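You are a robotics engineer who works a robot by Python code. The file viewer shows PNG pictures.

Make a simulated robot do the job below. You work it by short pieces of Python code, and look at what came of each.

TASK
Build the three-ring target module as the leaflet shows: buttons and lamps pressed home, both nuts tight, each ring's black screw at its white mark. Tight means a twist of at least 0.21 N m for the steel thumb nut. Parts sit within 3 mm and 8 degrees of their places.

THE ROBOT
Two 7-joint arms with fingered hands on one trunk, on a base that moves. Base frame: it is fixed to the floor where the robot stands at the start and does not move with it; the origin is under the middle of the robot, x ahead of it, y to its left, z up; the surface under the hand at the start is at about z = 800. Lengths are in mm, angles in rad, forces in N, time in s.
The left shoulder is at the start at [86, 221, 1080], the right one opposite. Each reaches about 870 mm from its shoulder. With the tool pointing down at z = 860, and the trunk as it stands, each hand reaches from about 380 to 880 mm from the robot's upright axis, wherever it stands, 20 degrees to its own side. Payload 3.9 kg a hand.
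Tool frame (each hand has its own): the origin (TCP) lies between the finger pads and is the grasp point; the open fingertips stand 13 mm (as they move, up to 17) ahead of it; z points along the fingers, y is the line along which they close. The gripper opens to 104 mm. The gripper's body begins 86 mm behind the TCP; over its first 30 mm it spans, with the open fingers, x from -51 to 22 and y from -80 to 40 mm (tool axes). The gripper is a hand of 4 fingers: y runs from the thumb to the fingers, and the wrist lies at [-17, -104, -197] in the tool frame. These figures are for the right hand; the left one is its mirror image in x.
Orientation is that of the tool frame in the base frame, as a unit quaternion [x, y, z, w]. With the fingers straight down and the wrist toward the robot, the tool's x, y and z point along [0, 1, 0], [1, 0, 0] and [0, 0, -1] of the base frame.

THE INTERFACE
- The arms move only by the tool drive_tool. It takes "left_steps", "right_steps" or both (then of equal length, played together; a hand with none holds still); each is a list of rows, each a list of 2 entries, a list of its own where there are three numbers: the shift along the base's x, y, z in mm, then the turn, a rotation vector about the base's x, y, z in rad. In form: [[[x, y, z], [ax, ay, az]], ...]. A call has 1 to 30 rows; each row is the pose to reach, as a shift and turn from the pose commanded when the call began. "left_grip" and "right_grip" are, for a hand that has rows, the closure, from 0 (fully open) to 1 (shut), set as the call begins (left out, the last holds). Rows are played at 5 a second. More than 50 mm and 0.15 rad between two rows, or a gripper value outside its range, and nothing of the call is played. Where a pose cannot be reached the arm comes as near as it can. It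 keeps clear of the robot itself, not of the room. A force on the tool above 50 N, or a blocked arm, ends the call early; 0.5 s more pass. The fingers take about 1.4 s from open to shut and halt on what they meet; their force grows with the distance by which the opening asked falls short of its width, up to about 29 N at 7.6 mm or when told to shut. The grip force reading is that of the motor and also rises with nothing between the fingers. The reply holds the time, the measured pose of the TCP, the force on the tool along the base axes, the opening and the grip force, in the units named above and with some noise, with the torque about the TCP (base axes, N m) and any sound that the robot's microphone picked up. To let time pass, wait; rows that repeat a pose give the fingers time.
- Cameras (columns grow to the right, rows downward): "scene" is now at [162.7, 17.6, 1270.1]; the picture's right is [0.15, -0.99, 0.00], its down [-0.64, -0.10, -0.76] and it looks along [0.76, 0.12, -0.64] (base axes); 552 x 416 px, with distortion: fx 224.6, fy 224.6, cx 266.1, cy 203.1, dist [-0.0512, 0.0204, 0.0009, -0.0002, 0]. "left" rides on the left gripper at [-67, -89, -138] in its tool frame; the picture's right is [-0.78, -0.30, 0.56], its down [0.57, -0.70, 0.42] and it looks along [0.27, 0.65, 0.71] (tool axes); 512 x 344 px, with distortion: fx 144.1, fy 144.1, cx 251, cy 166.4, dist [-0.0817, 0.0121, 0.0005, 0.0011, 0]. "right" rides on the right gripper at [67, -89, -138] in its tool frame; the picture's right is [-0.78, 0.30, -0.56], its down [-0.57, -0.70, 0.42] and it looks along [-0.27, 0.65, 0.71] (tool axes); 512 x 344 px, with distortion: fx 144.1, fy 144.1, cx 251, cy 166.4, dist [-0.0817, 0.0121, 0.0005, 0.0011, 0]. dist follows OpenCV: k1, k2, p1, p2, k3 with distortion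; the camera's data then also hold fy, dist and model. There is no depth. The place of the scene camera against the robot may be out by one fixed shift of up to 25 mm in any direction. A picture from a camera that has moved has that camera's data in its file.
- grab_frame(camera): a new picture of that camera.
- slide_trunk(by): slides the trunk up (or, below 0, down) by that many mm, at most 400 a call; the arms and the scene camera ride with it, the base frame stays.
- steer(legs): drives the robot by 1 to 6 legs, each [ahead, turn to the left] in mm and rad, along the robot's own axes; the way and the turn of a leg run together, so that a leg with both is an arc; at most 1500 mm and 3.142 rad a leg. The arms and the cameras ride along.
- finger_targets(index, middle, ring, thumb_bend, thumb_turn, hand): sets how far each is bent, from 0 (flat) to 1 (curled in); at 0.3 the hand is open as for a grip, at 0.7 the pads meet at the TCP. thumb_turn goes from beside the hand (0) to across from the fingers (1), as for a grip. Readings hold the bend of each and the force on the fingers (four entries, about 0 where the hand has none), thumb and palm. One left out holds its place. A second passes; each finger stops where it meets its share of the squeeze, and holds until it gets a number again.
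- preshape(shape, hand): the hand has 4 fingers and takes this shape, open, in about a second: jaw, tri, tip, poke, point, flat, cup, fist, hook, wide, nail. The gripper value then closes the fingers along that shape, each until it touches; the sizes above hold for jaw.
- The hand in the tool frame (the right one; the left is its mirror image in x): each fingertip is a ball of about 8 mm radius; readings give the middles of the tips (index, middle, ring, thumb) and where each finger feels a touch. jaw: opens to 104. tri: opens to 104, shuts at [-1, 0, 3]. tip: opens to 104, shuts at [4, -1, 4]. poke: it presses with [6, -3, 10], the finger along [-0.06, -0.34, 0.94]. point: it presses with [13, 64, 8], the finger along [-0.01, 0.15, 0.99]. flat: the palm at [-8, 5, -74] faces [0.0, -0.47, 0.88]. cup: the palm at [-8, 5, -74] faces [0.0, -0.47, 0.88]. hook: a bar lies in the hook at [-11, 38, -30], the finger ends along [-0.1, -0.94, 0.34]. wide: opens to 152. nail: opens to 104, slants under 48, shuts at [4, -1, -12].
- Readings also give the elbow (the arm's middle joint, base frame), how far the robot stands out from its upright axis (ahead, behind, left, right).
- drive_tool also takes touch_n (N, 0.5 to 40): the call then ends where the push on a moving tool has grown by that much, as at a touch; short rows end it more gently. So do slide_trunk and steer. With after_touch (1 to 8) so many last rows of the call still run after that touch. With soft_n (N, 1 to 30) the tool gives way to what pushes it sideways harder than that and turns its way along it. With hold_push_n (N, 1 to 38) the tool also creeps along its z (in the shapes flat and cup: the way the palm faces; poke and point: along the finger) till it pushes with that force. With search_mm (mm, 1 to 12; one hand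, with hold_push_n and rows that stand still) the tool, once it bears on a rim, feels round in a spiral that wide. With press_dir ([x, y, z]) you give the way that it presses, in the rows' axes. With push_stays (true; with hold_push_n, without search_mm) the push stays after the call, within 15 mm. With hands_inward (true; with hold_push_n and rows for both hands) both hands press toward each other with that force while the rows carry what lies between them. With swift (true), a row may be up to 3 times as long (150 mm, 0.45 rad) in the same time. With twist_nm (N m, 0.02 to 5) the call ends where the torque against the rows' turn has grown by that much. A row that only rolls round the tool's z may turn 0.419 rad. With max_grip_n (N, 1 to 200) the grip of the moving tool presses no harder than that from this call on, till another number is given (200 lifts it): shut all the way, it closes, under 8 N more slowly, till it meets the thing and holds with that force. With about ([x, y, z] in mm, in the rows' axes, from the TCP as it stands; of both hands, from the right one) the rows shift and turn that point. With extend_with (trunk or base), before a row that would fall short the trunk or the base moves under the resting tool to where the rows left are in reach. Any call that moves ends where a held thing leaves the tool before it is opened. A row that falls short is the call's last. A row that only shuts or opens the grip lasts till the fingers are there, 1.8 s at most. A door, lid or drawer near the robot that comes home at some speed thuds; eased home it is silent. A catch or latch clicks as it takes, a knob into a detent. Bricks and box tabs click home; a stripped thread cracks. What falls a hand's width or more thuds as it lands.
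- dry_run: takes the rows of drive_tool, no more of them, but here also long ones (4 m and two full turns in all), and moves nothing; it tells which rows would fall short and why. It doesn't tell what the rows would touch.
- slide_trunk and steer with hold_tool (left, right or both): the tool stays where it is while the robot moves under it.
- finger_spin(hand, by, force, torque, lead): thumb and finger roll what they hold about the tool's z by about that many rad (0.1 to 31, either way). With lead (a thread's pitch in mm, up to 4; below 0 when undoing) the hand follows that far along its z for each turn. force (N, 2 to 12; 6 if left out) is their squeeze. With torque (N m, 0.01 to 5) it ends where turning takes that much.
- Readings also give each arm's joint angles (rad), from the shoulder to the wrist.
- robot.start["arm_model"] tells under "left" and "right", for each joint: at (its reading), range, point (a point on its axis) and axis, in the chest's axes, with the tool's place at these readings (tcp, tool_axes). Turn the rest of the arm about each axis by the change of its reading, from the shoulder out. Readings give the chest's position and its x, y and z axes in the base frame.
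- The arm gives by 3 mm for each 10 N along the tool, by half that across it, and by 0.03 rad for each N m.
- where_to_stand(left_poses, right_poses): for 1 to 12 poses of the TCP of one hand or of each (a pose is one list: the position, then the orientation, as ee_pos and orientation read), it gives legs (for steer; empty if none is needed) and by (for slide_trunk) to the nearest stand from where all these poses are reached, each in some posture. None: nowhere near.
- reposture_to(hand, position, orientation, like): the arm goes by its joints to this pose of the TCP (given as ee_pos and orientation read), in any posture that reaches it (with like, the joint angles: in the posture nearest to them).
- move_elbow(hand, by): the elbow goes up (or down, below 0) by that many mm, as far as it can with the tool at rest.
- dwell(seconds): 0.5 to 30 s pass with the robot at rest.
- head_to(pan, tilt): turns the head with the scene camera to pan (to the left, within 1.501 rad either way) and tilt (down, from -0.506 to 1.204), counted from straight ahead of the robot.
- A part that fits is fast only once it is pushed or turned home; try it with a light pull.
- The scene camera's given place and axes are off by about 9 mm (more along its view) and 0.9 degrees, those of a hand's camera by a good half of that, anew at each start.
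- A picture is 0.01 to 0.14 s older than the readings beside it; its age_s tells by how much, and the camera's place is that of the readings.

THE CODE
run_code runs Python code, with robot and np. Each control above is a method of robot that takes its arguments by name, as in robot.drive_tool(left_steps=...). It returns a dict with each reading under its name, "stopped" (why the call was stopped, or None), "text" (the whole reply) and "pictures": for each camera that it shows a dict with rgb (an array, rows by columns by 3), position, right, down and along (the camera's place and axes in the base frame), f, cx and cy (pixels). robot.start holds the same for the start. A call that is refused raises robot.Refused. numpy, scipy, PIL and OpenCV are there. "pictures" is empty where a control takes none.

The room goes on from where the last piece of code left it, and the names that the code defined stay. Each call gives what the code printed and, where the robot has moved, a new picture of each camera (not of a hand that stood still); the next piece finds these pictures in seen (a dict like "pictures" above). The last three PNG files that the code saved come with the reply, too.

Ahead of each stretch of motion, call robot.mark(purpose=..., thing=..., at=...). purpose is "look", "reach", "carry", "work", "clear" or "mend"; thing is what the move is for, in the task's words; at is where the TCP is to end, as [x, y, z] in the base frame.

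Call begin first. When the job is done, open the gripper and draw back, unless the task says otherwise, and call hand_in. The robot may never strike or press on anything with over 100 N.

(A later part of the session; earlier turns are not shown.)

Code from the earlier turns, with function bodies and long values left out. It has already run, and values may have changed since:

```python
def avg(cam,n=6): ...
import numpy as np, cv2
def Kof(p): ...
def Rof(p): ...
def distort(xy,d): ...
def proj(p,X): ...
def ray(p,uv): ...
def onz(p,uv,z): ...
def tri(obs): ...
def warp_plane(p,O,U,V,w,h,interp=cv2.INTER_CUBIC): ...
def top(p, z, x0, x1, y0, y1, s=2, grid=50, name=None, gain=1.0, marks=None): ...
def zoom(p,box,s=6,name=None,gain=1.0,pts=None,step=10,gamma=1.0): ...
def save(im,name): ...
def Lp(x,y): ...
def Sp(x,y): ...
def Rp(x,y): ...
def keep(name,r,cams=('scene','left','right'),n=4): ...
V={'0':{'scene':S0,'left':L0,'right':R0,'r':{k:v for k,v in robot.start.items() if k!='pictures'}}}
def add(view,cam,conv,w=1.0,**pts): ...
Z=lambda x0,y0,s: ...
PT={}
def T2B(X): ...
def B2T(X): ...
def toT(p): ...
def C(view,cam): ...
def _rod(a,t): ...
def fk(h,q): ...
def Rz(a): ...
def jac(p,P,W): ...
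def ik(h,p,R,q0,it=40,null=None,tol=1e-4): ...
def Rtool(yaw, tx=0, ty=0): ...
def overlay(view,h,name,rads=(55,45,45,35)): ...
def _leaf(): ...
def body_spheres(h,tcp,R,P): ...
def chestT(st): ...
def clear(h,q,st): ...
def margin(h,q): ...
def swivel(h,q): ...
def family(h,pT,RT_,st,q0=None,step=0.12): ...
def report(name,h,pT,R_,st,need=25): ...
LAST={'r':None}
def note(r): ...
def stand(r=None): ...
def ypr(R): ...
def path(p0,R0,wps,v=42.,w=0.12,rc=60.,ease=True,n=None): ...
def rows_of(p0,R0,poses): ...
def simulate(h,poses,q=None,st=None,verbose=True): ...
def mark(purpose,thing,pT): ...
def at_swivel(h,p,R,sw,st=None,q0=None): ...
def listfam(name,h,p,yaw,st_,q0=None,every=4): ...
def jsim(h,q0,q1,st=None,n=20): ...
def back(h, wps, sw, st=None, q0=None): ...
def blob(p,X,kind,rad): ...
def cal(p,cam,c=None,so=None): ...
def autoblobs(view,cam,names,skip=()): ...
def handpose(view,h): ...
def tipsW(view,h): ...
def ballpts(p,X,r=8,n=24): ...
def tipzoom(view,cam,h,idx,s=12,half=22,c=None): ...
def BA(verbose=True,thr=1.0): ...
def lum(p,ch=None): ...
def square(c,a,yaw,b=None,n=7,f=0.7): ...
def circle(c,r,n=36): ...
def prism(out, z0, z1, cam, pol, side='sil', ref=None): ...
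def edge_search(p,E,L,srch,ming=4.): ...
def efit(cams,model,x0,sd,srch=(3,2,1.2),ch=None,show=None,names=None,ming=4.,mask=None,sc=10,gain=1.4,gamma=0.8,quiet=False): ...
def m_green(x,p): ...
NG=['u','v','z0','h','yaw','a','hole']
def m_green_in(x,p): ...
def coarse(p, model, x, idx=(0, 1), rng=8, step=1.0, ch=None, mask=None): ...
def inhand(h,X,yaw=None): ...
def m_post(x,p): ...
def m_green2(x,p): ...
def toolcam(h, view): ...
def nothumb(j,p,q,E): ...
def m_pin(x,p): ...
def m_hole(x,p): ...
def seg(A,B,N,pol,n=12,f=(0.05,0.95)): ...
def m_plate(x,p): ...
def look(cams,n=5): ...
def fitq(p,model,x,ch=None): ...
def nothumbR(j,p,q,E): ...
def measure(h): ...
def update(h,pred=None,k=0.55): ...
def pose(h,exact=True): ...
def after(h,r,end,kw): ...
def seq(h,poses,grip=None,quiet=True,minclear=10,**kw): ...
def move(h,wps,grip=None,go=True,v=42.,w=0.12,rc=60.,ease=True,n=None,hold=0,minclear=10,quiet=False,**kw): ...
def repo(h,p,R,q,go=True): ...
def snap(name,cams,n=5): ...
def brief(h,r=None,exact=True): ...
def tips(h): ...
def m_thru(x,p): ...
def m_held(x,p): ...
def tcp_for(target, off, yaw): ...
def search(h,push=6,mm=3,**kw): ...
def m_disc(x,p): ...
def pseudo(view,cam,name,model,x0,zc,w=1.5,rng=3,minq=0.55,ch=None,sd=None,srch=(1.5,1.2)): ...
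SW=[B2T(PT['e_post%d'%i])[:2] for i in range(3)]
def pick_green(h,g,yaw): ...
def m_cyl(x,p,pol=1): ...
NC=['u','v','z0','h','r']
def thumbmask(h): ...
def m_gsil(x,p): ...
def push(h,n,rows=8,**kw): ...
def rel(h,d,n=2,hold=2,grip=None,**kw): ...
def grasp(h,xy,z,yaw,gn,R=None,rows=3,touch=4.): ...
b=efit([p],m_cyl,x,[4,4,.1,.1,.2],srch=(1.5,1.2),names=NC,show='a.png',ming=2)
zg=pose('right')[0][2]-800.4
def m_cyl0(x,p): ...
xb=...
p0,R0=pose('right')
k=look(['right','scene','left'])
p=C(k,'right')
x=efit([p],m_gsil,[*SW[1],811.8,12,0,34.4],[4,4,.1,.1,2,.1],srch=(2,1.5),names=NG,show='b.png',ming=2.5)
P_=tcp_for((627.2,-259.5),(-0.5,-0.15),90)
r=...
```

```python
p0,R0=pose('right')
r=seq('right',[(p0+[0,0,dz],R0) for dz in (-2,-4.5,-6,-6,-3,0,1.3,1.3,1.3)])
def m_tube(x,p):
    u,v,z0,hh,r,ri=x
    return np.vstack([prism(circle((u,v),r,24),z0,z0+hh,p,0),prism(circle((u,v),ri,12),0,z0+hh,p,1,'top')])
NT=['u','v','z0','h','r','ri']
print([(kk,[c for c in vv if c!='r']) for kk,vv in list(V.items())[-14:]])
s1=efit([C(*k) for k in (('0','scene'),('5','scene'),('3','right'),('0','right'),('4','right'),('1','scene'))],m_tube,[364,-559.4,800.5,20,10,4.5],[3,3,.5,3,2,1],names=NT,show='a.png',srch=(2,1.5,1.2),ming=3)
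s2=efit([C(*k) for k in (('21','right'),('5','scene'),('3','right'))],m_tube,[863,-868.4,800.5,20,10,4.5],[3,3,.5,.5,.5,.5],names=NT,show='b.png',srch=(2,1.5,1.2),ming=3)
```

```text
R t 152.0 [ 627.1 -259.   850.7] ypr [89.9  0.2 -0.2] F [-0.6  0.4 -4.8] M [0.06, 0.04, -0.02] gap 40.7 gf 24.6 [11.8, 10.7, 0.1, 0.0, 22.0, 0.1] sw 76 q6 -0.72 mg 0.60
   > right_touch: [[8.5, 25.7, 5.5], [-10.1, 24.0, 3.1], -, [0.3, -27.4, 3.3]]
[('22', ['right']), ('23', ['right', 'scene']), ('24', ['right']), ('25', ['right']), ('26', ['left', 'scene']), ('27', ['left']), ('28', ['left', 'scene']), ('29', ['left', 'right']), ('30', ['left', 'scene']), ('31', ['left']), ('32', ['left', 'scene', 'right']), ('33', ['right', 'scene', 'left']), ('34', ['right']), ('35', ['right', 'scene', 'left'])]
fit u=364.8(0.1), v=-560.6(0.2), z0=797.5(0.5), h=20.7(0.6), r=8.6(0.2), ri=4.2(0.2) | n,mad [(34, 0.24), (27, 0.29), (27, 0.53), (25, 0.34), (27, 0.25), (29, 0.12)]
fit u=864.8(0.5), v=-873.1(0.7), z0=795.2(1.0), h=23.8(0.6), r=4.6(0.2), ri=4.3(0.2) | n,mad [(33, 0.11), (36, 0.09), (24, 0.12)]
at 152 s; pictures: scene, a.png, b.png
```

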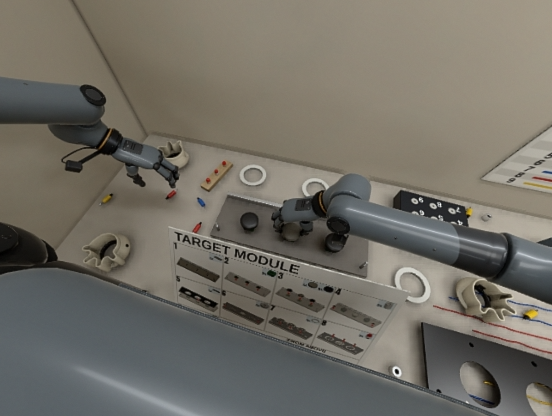

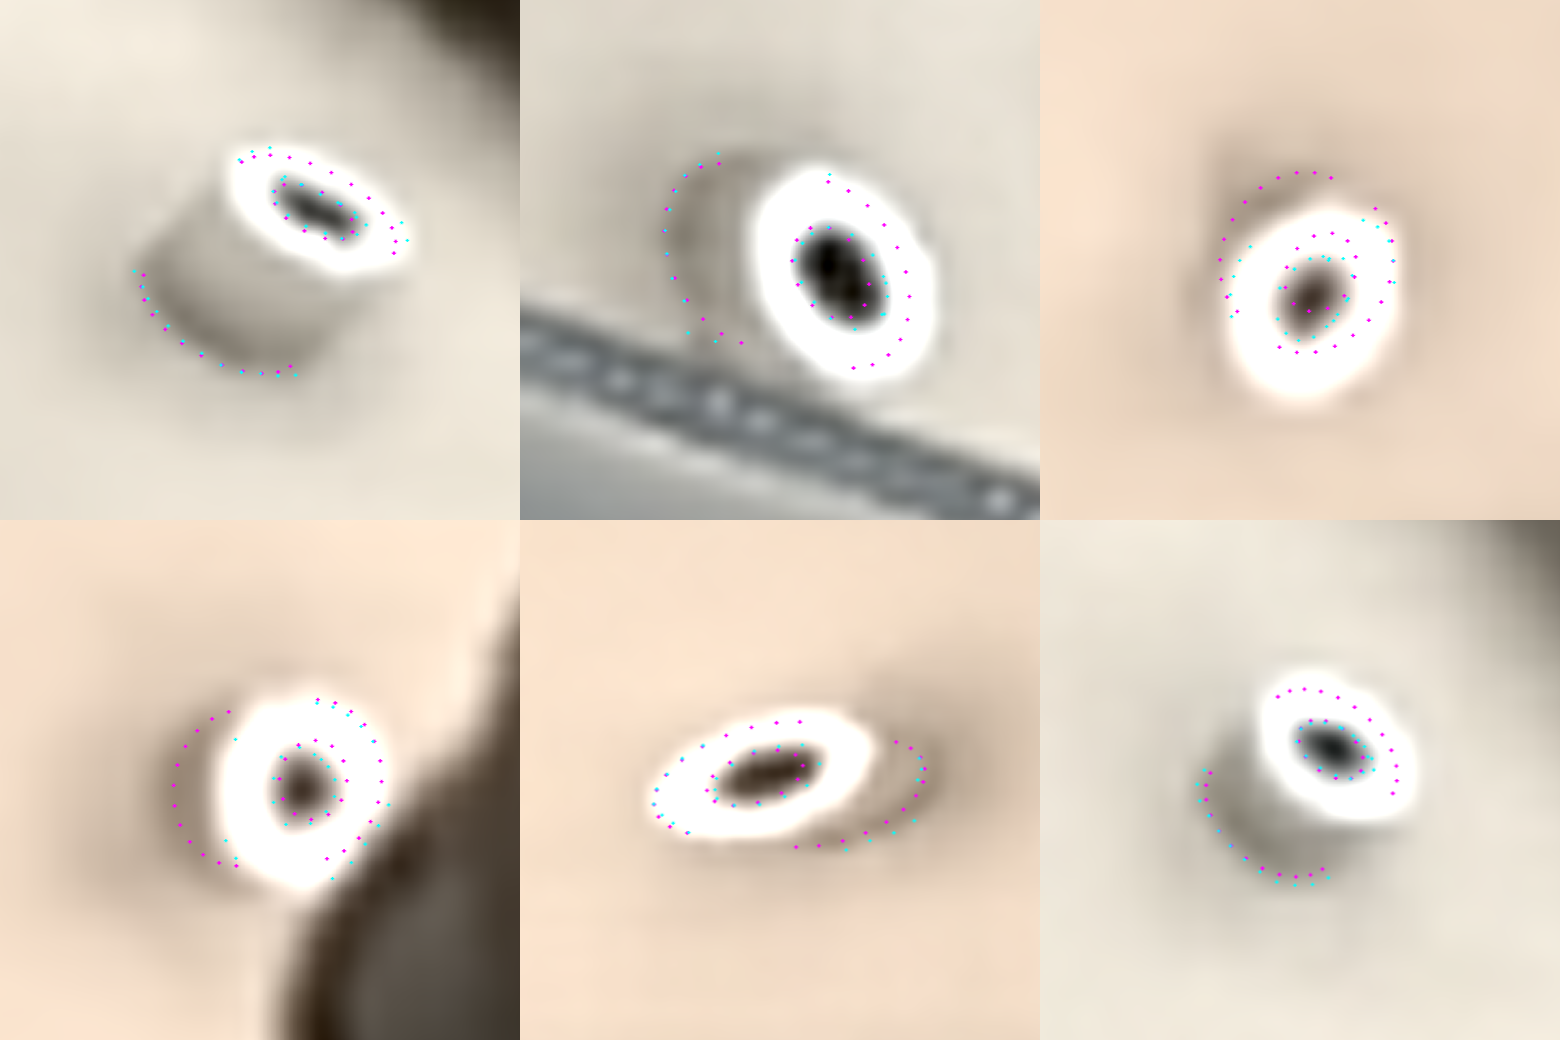

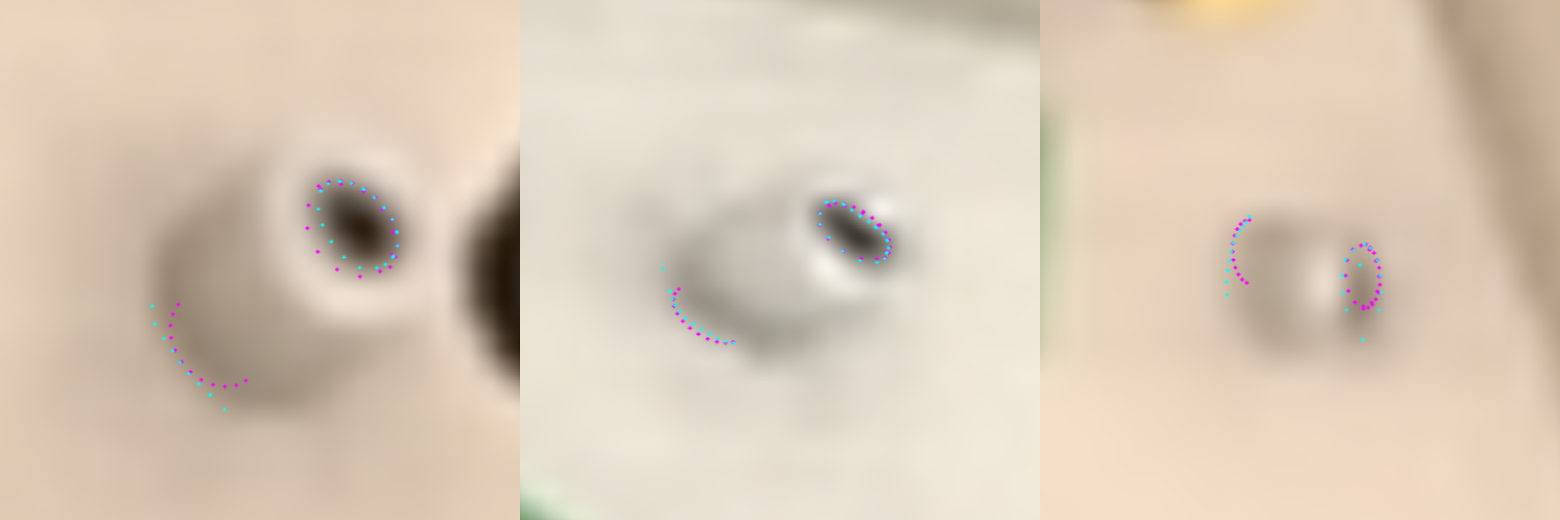

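```python
ST=[B2T(PT['stud1'])[:2],B2T(PT['stud2'])[:2]]
p0,R0=pose('right'); st=stand(); print(st)
wps=[((p0[0],p0[1],905),R0),((700,-550,920),Rtool(45)),((840,-850,915),Rtool(-33)),((864,-872,860),Rtool(-33)),((864,-872,818),Rtool(-33))]
for cz in (1290,1230):
    st_=(*st[:3],cz); q=at_swivel('right',p0,R0,78,st_,q0=np.array(LAST['r']['right_joint angles']))
    o=simulate('right',path(p0,R0,wps,v=45,w=0.135,rc=40),q,st_)
    for y in (100,115,130):
        listfam('stud1','right',(*ST[0],830),y,st_,np.array([1.2, 0.4, -1.6, 1.5, 1.5, -0.6, -0.6]),7)
```

```text
(np.float64(210.3257283781162), np.float64(-292.20501019355385), np.float64(-0.023481776934763887), np.float64(1289.0))
sim right 22 rows: ik err 0.1 min clear leaf/wall/table [68.  3. 85.] swivel [ 79.  86.  98. 105. 103.  98.  90.  75.  75.] margin 0.34 q end [0.77, 0.82, -1.08, 0.58, 0.99, -0.5, 0.76]
stud1 right chest 1290
   sw   32 [0.63, -0.08, -1.14, 1.31, 0.86, -1.03, -0.56] [-46. 267.  96.]
   sw   53 [0.84, 0.02, -1.34, 1.34, 1.05, -0.86, -0.42] [-14. 267.  96.]
   sw   74 [1.05, 0.07, -1.55, 1.36, 1.23, -0.67, -0.29] [ 44. 267.  96.]
   sw   95 [1.27, 0.06, -1.76, 1.37, 1.41, -0.47, -0.2] [ 60. 267.  96.]
   sw  115 [1.48, 0.0, -1.94, 1.37, 1.64, -0.27, -0.17] [ 60. 267.  96.]
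   sw  130 [1.62, -0.07, -2.04, 1.35, 1.96, -0.17, -0.32] [ 60. 267.  96.]
   sw  138 [1.68, -0.12, -2.07, 1.31, 2.29, -0.16, -0.57] [ 60. 267.  96.]
   sw  144 [1.73, -0.16, -2.09, 1.25, 2.6, -0.17, -0.83] [ 60. 267.  97.]
stud1 right chest 1290
   sw   39 [0.76, -0.11, -1.14, 1.19, 1.12, -1.09, -0.87] [-35. 242.  97.]
   sw   61 [0.95, -0.03, -1.34, 1.21, 1.36, -0.92, -0.8] [ 14. 242.  97.]
   sw   82 [1.15, -0.0, -1.54, 1.22, 1.61, -0.75, -0.77] [ 65. 242.  97.]
   sw  102 [1.33, -0.02, -1.72, 1.21, 1.9, -0.6, -0.83] [ 89. 242.  97.]
   sw  119 [1.48, -0.07, -1.86, 1.17, 2.22, -0.5, -0.96] [ 89. 242.  97.]
   sw  133 [1.59, -0.14, -1.96, 1.11, 2.55, -0.47, -1.15] [ 89. 242.  97.]
stud1 right chest 1290
   sw   26 [0.77, -0.27, -0.97, 0.97, 1.1, -1.3, -1.24] [-27. 221.  97.]
   sw   50 [0.92, -0.17, -1.18, 1.0, 1.38, -1.16, -1.18] [  2. 221.  97.]
   sw   72 [1.09, -0.12, -1.39, 1.01, 1.66, -1.01, -1.17] [ 44. 221.  97.]
   sw   94 [1.26, -0.12, -1.58, 0.99, 1.96, -0.88, -1.22] [ 80. 221.  97.]
   sw  114 [1.41, -0.16, -1.75, 0.94, 2.28, -0.79, -1.32] [ 95. 221.  97.]
   sw  133 [1.53, -0.22, -1.92, 0.88, 2.61, -0.75, -1.46] [100. 221.  97.]
sim right 22 rows: ik err 0.0 min clear leaf/wall/table [68.  3. 84.] swivel [ 78.  85.  98. 106. 106. 101.  94.  89.  89.] margin 0.23 q end [0.74, 1.04, -1.07, 0.93, 0.93, -0.63, 0.91]
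stud1 right chest 1230
   sw   33 [0.67, -0.04, -1.1, 1.48, 0.86, -1.16, -0.46] [-39. 267.  73.]
   sw   53 [0.88, 0.07, -1.28, 1.51, 1.04, -0.98, -0.32] [-28. 267.  96.]
   sw   73 [1.11, 0.14, -1.47, 1.53, 1.21, -0.78, -0.2] [ 18. 267.  96.]
   sw   93 [1.34, 0.15, -1.67, 1.54, 1.37, -0.56, -0.11] [ 60. 267.  96.]
   sw  113 [1.57, 0.11, -1.86, 1.54, 1.56, -0.35, -0.06] [ 60. 267.  96.]
   sw  130 [1.75, 0.04, -1.98, 1.52, 1.85, -0.19, -0.15] [ 60. 267.  96.]
   sw  139 [1.83, -0.01, -2.01, 1.49, 2.18, -0.15, -0.38] [ 60. 267.  96.]
   sw  144 [1.88, -0.05, -2.03, 1.44, 2.5, -0.16, -0.64] [ 60. 267.  96.]
   sw  149 [1.92, -0.09, -2.05, 1.38, 2.81, -0.19, -0.9] [ 60. 267.  97.]
stud1 right chest 1230
   sw   37 [0.77, -0.08, -1.07, 1.36, 1.08, -1.22, -0.76] [-45. 242.  93.]
   sw   58 [0.97, 0.03, -1.26, 1.39, 1.3, -1.04, -0.68] [-21. 242.  96.]
   sw   78 [1.18, 0.09, -1.45, 1.4, 1.53, -0.84, -0.64] [ 28. 242.  96.]
   sw   98 [1.39, 0.09, -1.62, 1.39, 1.79, -0.66, -0.67] [ 72. 242.  96.]
   sw  115 [1.57, 0.05, -1.77, 1.37, 2.09, -0.53, -0.78] [ 89. 242.  97.]
   sw  129 [1.7, -0.01, -1.87, 1.32, 2.42, -0.46, -0.96] [ 89. 242.  97.]
   sw  141 [1.8, -0.07, -1.96, 1.25, 2.74, -0.45, -1.16] [ 89. 242.  97.]
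stud1 right chest 1230
   sw   23 [0.75, -0.24, -0.9, 1.17, 1.04, -1.44, -1.12] [-39. 221.  96.]
   sw   45 [0.91, -0.12, -1.09, 1.21, 1.3, -1.29, -1.05] [-37. 221.  97.]
   sw   66 [1.1, -0.04, -1.28, 1.22, 1.56, -1.11, -1.02] [  3. 221.  97.]
   sw   87 [1.29, -0.0, -1.47, 1.21, 1.84, -0.95, -1.04] [ 45. 221.  97.]
   sw  106 [1.47, -0.02, -1.64, 1.19, 2.13, -0.82, -1.13] [ 81. 221.  97.]
   sw  124 [1.62, -0.06, -1.79, 1.13, 2.45, -0.74, -1.27] [104. 221.  97.]
   sw  139 [1.74, -0.13, -1.92, 1.07, 2.77, -0.72, -1.44] [106. 221.  97.]
at 152 s; pictures: none, as the robot has not moved
```

```python
mark('clear','grey button',(627,-259,905))
r=rel('right',(0,0,-1.5),n=1,hold=2,grip=0.36)
mark('reach','spacer',(864,-872,817))
p0,R0=pose('right')
r=move('right',[((p0[0],p0[1],905),R0),((700,-550,920),Rtool(45)),((840,-850,915),Rtool(-33)),((864,-872,890),Rtool(-33))],v=45,w=0.135,rc=40)
k=look(['right'])
r=move('right',[((864,-872,848),Rtool(-33))],grip=0.62,v=25)
k2=look(['right'])
def m_tubeh(x,p):
    u,v,z0,hh,r,ri=x
    return np.vstack([prism(circle((u,v),ri,16),0,z0+hh,p,1,'top')])
x=efit([C(k,'right'),C(k2,'right'),C('21','right')],m_tubeh,[864.8,-873,800.4,20,10,4.5],[3,3,.01,1,.01,1],names=NT,show='a.png',srch=(2,1.5,1.2),ming=3)
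zoom(V[k2]['right'],(200,150,290,240),8,'b.png',gain=1.8,gamma=0.8,pts=proj(C(k2,'right'),m_tube([*x[:4],10,x[5]],C(k2,'right'))[:,:3]))
```

```text
R t 153.1 [ 627.2 -259.1  850.4] ypr [89.9  0.2 -0.2] F [ 0.  -0.2 -0.2] M [0.04, -0.01, -0.03] gap 65.4 gf 0.0 [0.0, 0.1, 0.0, 0.0, 0.0, 0.1] sw 77 q6 -0.72 mg 0.60
sim right 21 rows: ik err 0.0 min clear leaf/wall/table [ 68.   3. 139.] swivel [ 77.  84.  96. 103. 102.  97.  89.  84.] margin 0.34 q end [0.71, 1.05, -0.97, 0.97, 0.9, -0.68, 0.88]
R t 157.8 [ 863.5 -870.8  890.1] ypr [-32.8   0.    0. ] F [ 0.5 -0.5 -0.1] M [0.01, 0.02, 0.0] gap 68.4 gf 0.1 [0.0, 0.0, 0.0, 0.0, 0.0, 0.0] sw 84 q6 -0.68 mg 0.94
sim right 4 rows: ik err 0.0 min clear leaf/wall/table [186.   3. 114.] swivel [83. 81. 80. 79. 79.] margin 0.74 q end [0.72, 0.92, -0.99, 0.77, 0.9, -0.59, 0.82]
R t 159.0 [ 864.3 -872.7  848.4] ypr [-33.1  -0.   -0. ] F [-0.5  0.2 -0.1] M [0.02, 0.02, 0.03] gap 39.5 gf 0.1 [0.0, 0.1, 0.0, 0.0, 0.0, 0.0] sw 78 q6 -0.59 mg 0.73
fit u=864.0(0.3), v=-872.5(0.6), z0=800.4(0.0), h=20.8(1.0), r=10.0(0.0), ri=4.2(0.1) | n,mad [(16, 0.12), (16, 0.13), (16, 0.24)]
at 159 s; pictures: scene, right, a.png, b.png
```

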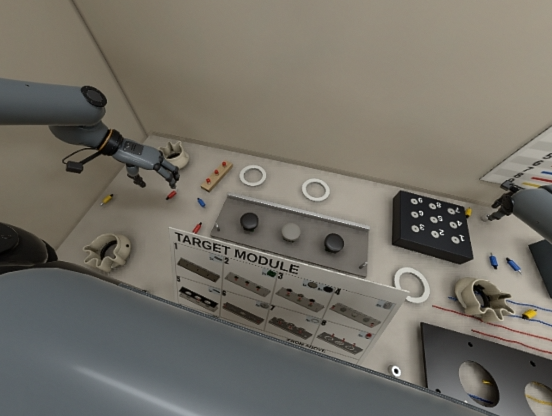

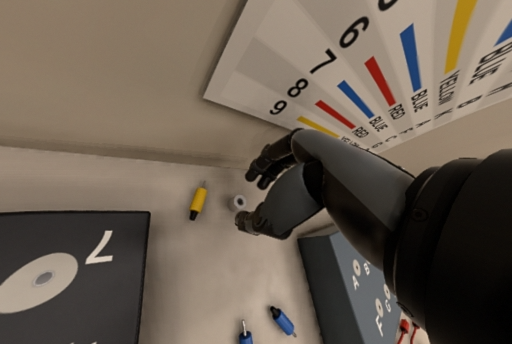

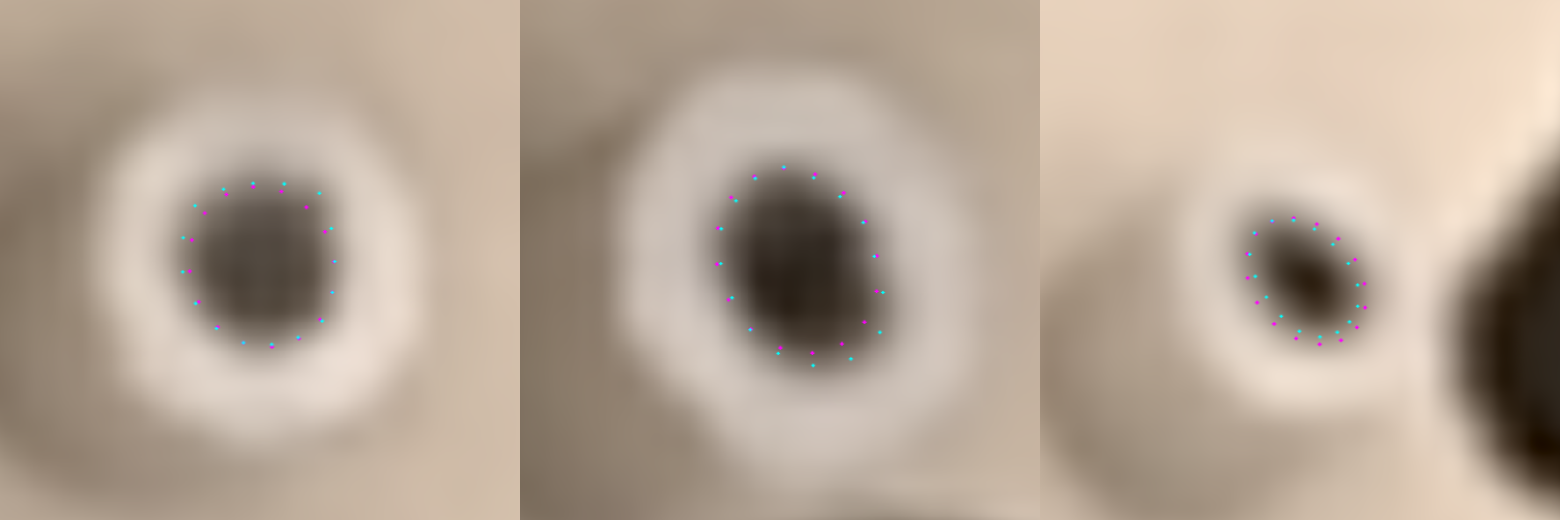

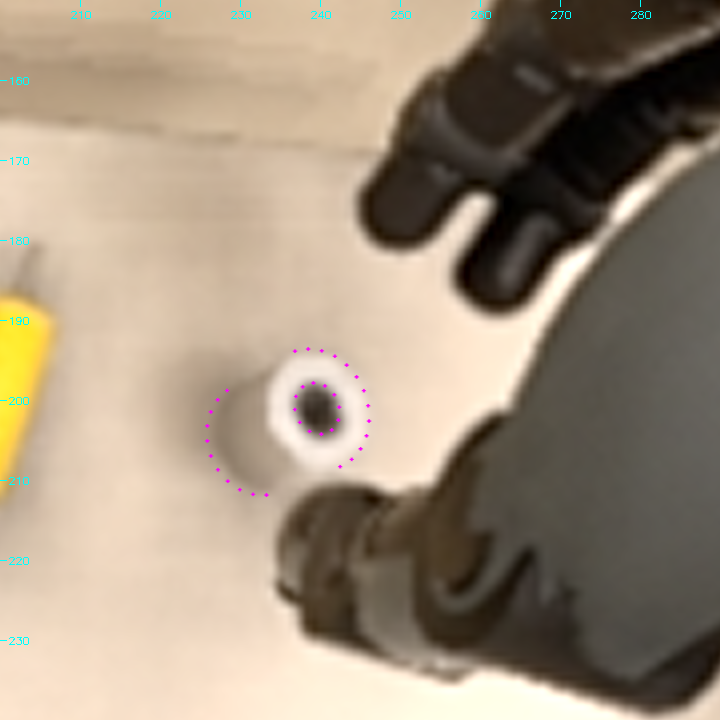

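```python
r=grasp('right',tcp_for(x,(0,-1),-33),816,-33,12)
zg=pose('right')[0][2]-800.4
k=look(['right'])
xs=efit([toolcam('right',k)],m_tubeh,[0,-1,-zg,20.3,10,4.3],[3,3,.01,.01,.01,.3],names=NT,srch=(2,1.5,1.2),ming=3)
tc=toolcam('right',k)
zoom(V[k]['right'],(220,165,280,225),12,'b.png',gain=1.8,gamma=0.8,pts=proj(tc,m_tube([*xs[:4],9.7,xs[5]],tc)[:,:3]))
```

```text
R t 160.9 [ 864.4 -871.3  815.1] ypr [-33.1   0.   -0. ] F [ 0.2 -0.3  0. ] M [0.01, -0.0, 0.02] gap 40.0 gf 0.1 [0.0, 0.0, 0.0, 0.0, 0.0, 0.0] sw 69 q6 -0.50 mg 0.51
R t 163.0 [ 864.4 -871.2  815. ] ypr [-33.1  -0.   -0. ] F [-0.6  1.   0.3] M [0.01, -0.01, 0.0] gap 13.0 gf 12.0 [5.7, 5.6, 0.1, 0.1, 10.7, 0.0] sw 69 q6 -0.50 mg 0.51
   > right_touch: [[5.3, 7.8, 2.7], [-8.6, 9.5, 3.5], -, [-1.6, -8.5, 2.7]]
tips [[8.5, 12.7, 3.5], [-10.5, 13.1, 2.9], [-29.9, -6.9, -59.5], [0.1, -14.7, 3.2]]
fit u=0.1(0.4), v=-1.8(0.2), z0=-14.6(0.0), h=20.3(0.0), r=10.0(0.0), ri=3.4(0.3) | n,mad [(15, 0.15)]
at 163 s; pictures: scene, right, b.png
```

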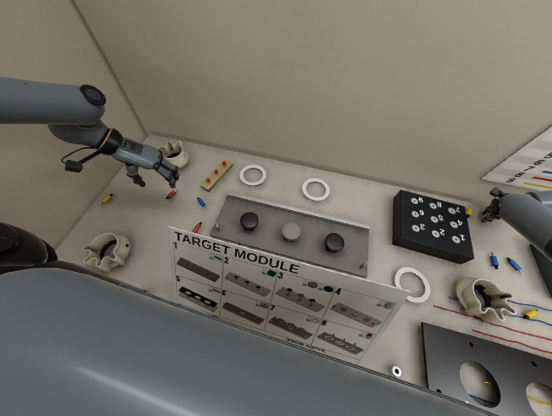

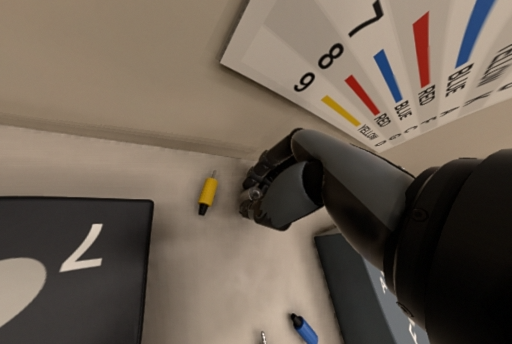

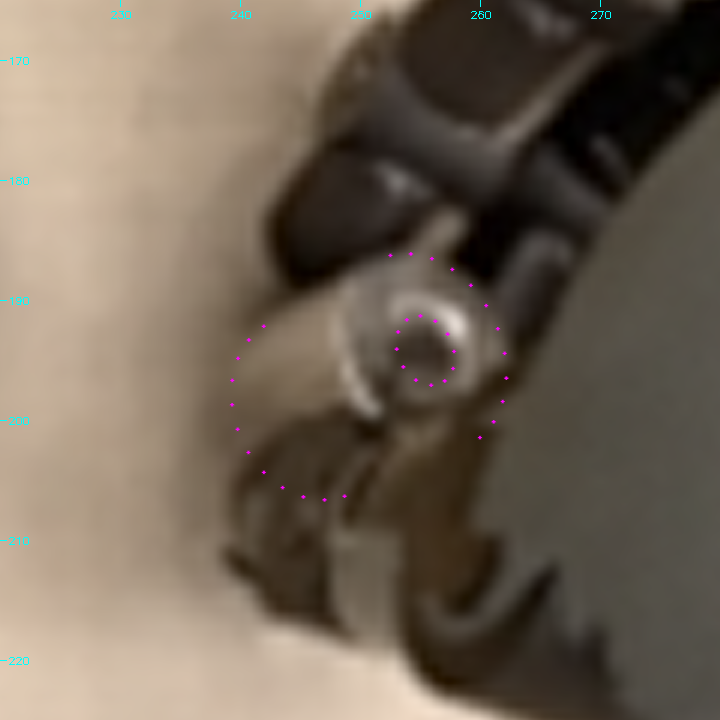

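```python
def m_top(x,p): return prism(circle(x[:2],x[3],16),x[2],x[2],p,-1,'top')
def m_stud(x,p):
    u,v,z1,r=x[:4]; d=np.array([u,v])-p['position'][:2];d/=np.linalg.norm(d);n=np.array([-d[1],d[0]]); rows=[]
    for sg in (1,-1):
        for z in np.linspace(814,846,6): rows.append([*(np.array([u,v])+sg*r*n),z,*(sg*n),0,0,1,0,0,1])
    E=prism(circle((u,v),r,12),812,812,p,1,'near'); E=np.column_stack([E,np.cross([0,0,1.],E[:,3:6])])
    T=prism(circle((u,v),r-0.7,12),z1,z1,p,0,'far'); T=np.column_stack([T,np.cross([0,0,1.],T[:,3:6])])
    return np.vstack([np.array(rows),E,T])
xs2=efit([C(*k) for k in (('23','right'),('24','right'),('14','right'),('16','right'),('17','right'),('32','left'))],m_stud,[586.6,-473.5,853,4],[2,2,2,.5],names='uvzr',show='a.png',srch=(1.5,1.2))
xs1=efit([C(*k) for k in (('10','left'),('11','left'),('28','left'),('7','left'),('8','left'),('13','left'))],m_stud,[588.7,-48.9,853,4],[2,2,2,.5],names='uvzr',show='b.png',srch=(1.5,1.2))
mark('carry','spacer',(*ST[1],827))
p0,R0=pose('right'); xs=np.array([0.5,-1.7]); P_=tcp_for(xs2,xs,90)
r=move('right',[((p0[0]-3,p0[1],905),R0),((700,-650,920),Rtool(25)),((*P_,925),Rtool(90)),((*P_,905),Rtool(90))],v=45,w=0.135,rc=30)
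k=look(['right','scene']); p=C(k,'right')
zoom(V[k]['right'],(205,165,275,235),10,'c.png',gain=1.8,gamma=0.8,pts=proj(p,m_stud(xs2,p)[:,:3]))
```

```text
fit u=586.6(0.1), v=-471.8(0.1), z=851.8(0.4), r=3.9(0.1) | n,mad [(20, 0.23), (13, 0.34), (19, 0.37), (17, 0.17), (20, 0.19), (22, 0.35)]
fit u=588.7(0.1), v=-48.3(0.1), z=852.0(0.2), r=4.0(0.1) | n,mad [(19, 0.61), (19, 0.36), (15, 0.29), (24, 0.44), (24, 0.37), (21, 0.24)]
sim right 20 rows: ik err 0.1 min clear leaf/wall/table [ 86.   3. 104.] swivel [ 79.  92. 103. 110. 112. 107. 101. 100.] margin 0.21 q end [0.62, 1.45, -1.13, 2.28, 1.68, -0.7, -0.87]
R t 167.5 [ 584.7 -473.   904.4] ypr [89.9  0.   0.1] F [ 0.2 -0.7 -0.5] M [0.02, 0.05, 0.04] gap 12.7 gf 11.9 [5.5, 5.8, 0.0, 0.0, 9.8, 0.1] sw 99 q6 -0.71 mg 0.25
   > right_touch: [[5.7, 9.4, 3.7], [-7.3, 8.9, 3.4], -, [-0.8, -7.5, 2.8]]
at 168 s; pictures: scene, right, a.png, b.png, c.png
```

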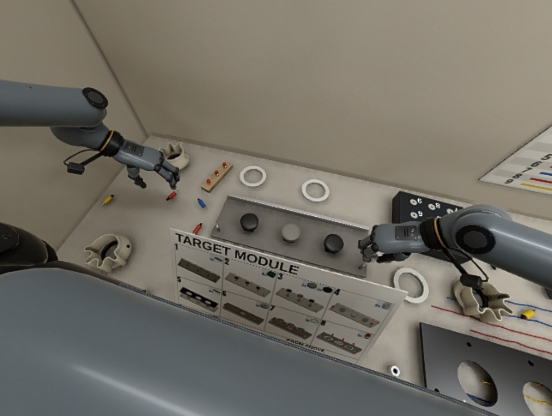

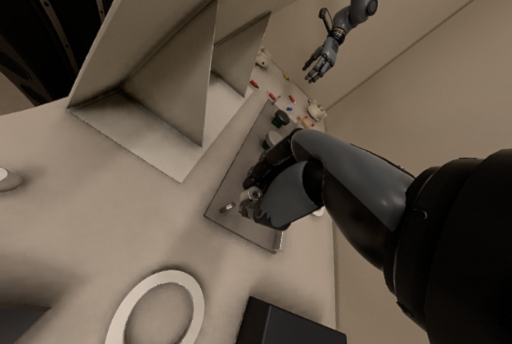

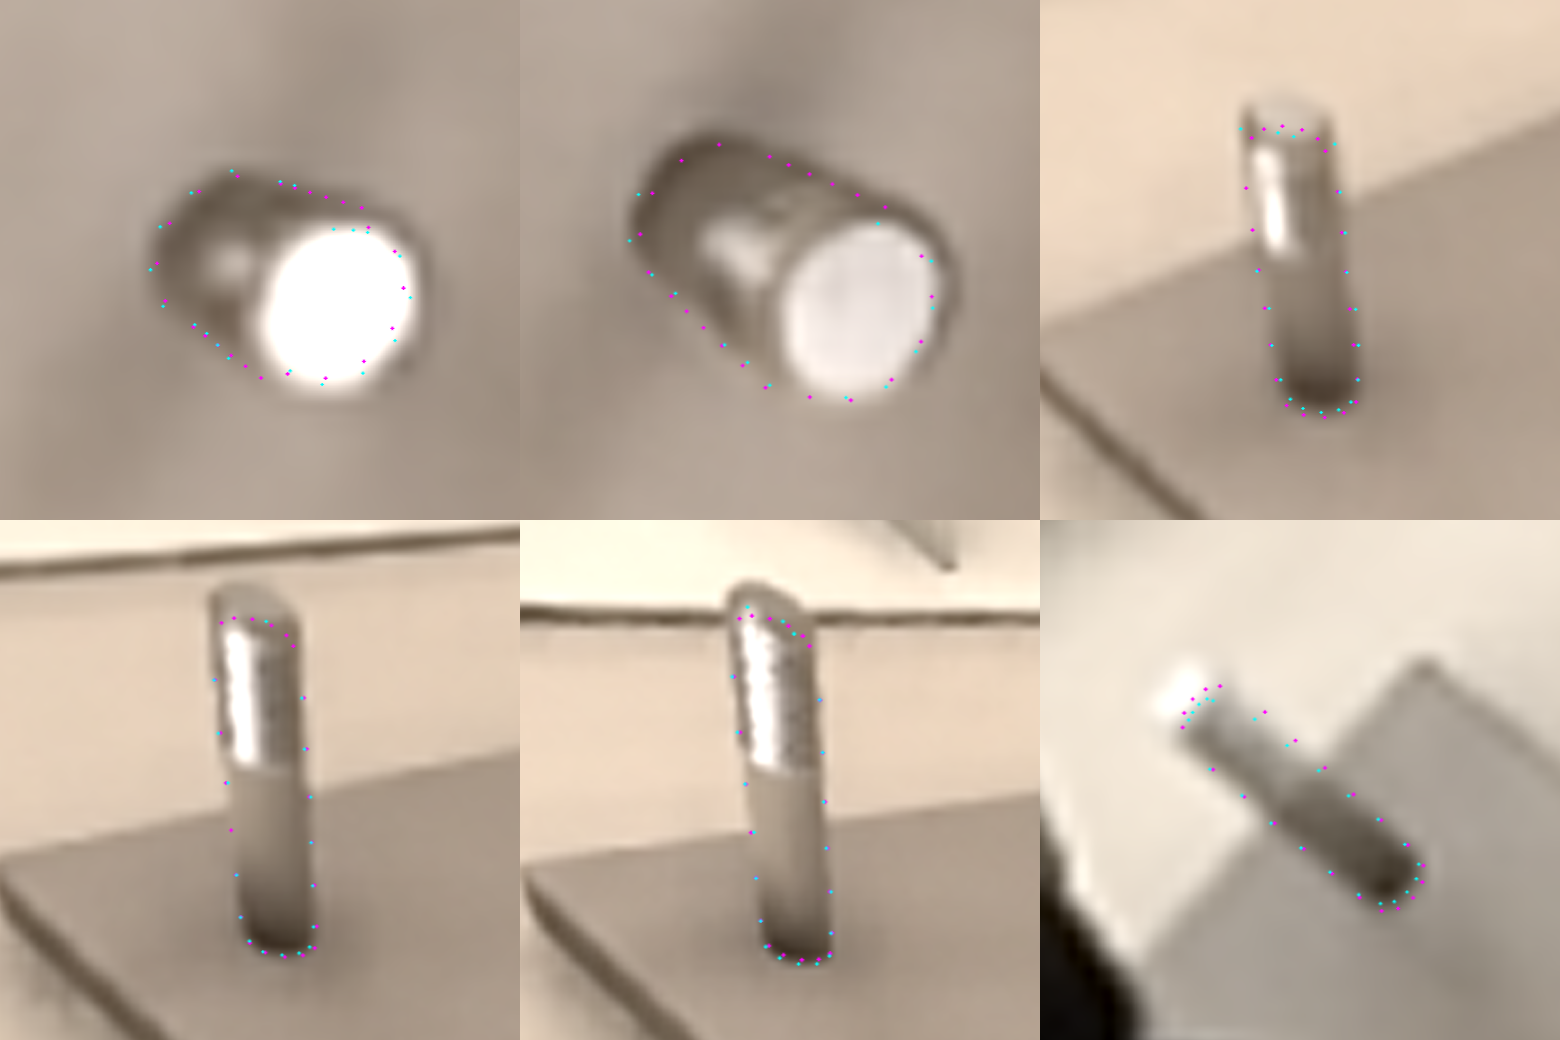

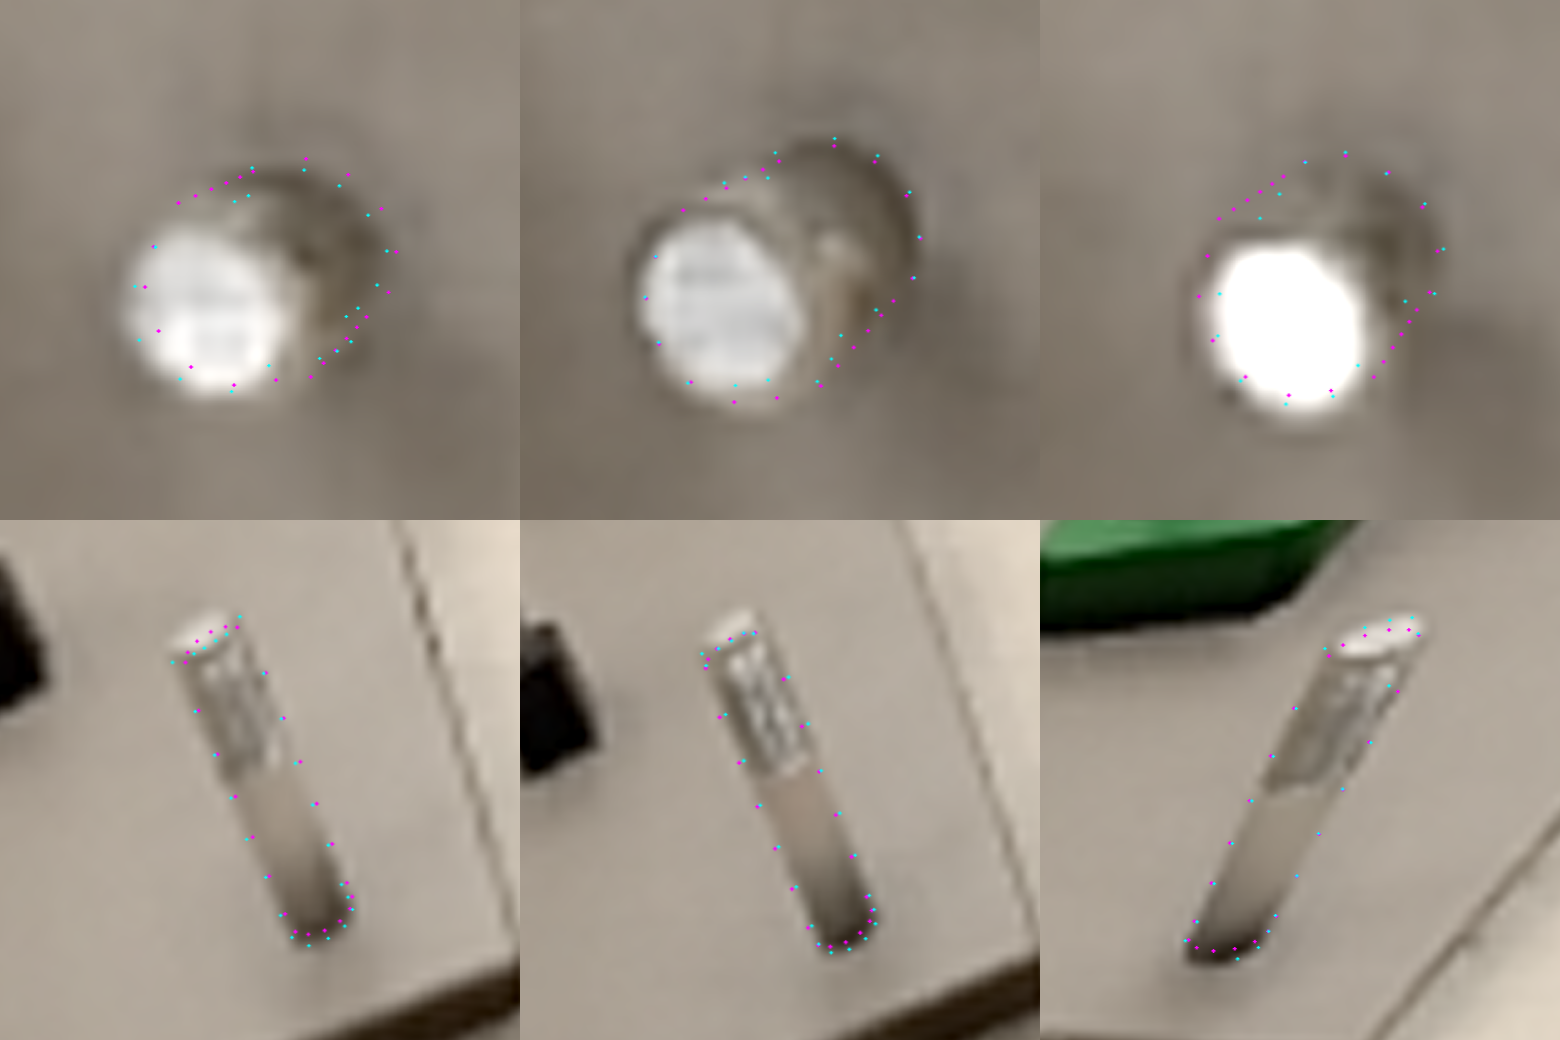

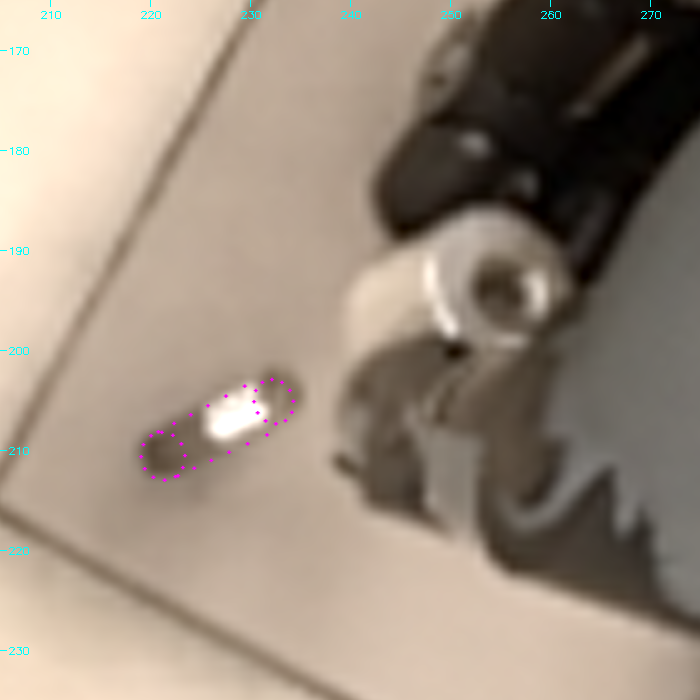

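```python
def m_sp(x,p):
    u,v,z0,hh,r,ri=x
    return np.vstack([prism(circle((u,v),r,24),z0,z0+hh,p,-1,'far'),prism(circle((u,v),r,24),z0,z0,p,-1,'near'),prism(circle((u,v),ri,16),0,z0+hh,p,1,'top')])
xs=efit([toolcam('right',k)],m_sp,[0.3,-1.7,-zg,20.3,9.3,4.0],[3,3,.01,.01,.5,.5],names=NT,srch=(1.5,1.2),ming=3,show='a.png')
x=efit([p],m_stud,[*xs2[:2],854,4],[2,2,.01,.1],names='uvzr',srch=(1.2,1.0))
P_=tcp_for(0.5*(x[:2]+xs2[:2]),xs,90); print(P_)
r=seq('right',[((*P_,z),Rtool(90)) for z in (899,894,889,884,879,875,872,870,868.5,867,865.5,864,862,859,855,851,847,843,839,835,832,830,828.5,827,826,825,824)],touch_n=3.0)
print('bottom z',pose('right')[0][2]-zg)
```

```text
fit u=-0.0(0.2), v=-1.4(0.2), z0=-14.6(0.0), h=20.3(0.0), r=9.8(0.3), ri=4.2(0.2) | n,mad [(28, 0.17)]
fit u=586.7(0.2), v=-471.3(0.3), z=854.0(0.0), r=4.0(0.1) | n,mad [(21, 0.13)]
[ 585.2 -471.5]
R t 170.4 [ 585.  -471.9  868.1] ypr [90.3  0.1  0.1] F [-1.2 -1.4  0.3] M [-0.01, 0.02, 0.0] gap 12.9 gf 12.0 [5.2, 6.3, 0.0, 0.0, 11.0, 0.1] sw 98 q6 -0.69 mg 0.33
   > right_touch: [[5.3, 8.0, 2.5], [-8.5, 9.0, 3.0], -, [-2.1, -9.4, 4.0]]
   > stopped in row 12 (right hand): the force on the tool changed by as much as was asked; the commanded pose now lies on the row's line, as far along as the tool got
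bottom z 853.5764843923844
at 170 s; pictures: scene, right, a.png
```

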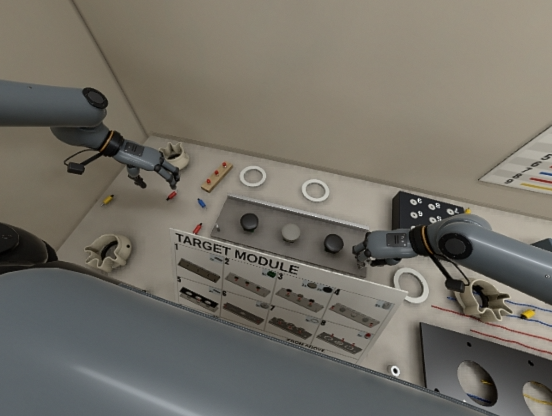

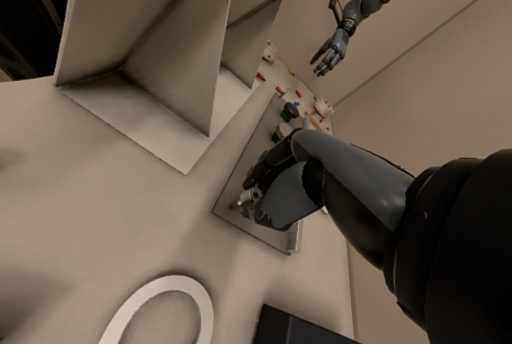

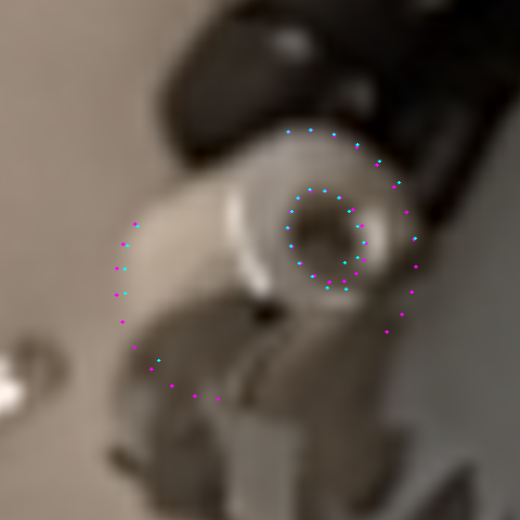

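```python
mark('work','spacer',(*ST[1],827))
r=search('right',5,3); print('bottom z',pose('right')[0][2]-zg)
k=look(['right']); zoom(V[k]['right'],(205,165,275,235),10,'c.png',gain=1.8,gamma=0.8)
```

```text
R t 193.7 [ 583.5 -471.5  825.1] ypr [90.2 -0.7 -0.3] F [ 0.  -1.3  4.5] M [-0.04, -0.05, 0.0] gap 13.7 gf 12.0 [5.4, 6.7, 0.0, 0.1, 12.3, 0.0] sw 96 q6 -0.66 mg 0.44
   > right_touch: [[5.8, 6.9, 3.0], [-7.7, 8.2, 3.4], -, [0.1, -10.3, 3.0]]
   > the right tool went since the first touch: [-0.7, 0.3, -1.3]
bottom z 810.535303717746
at 194 s; pictures: scene, right, c.png
```

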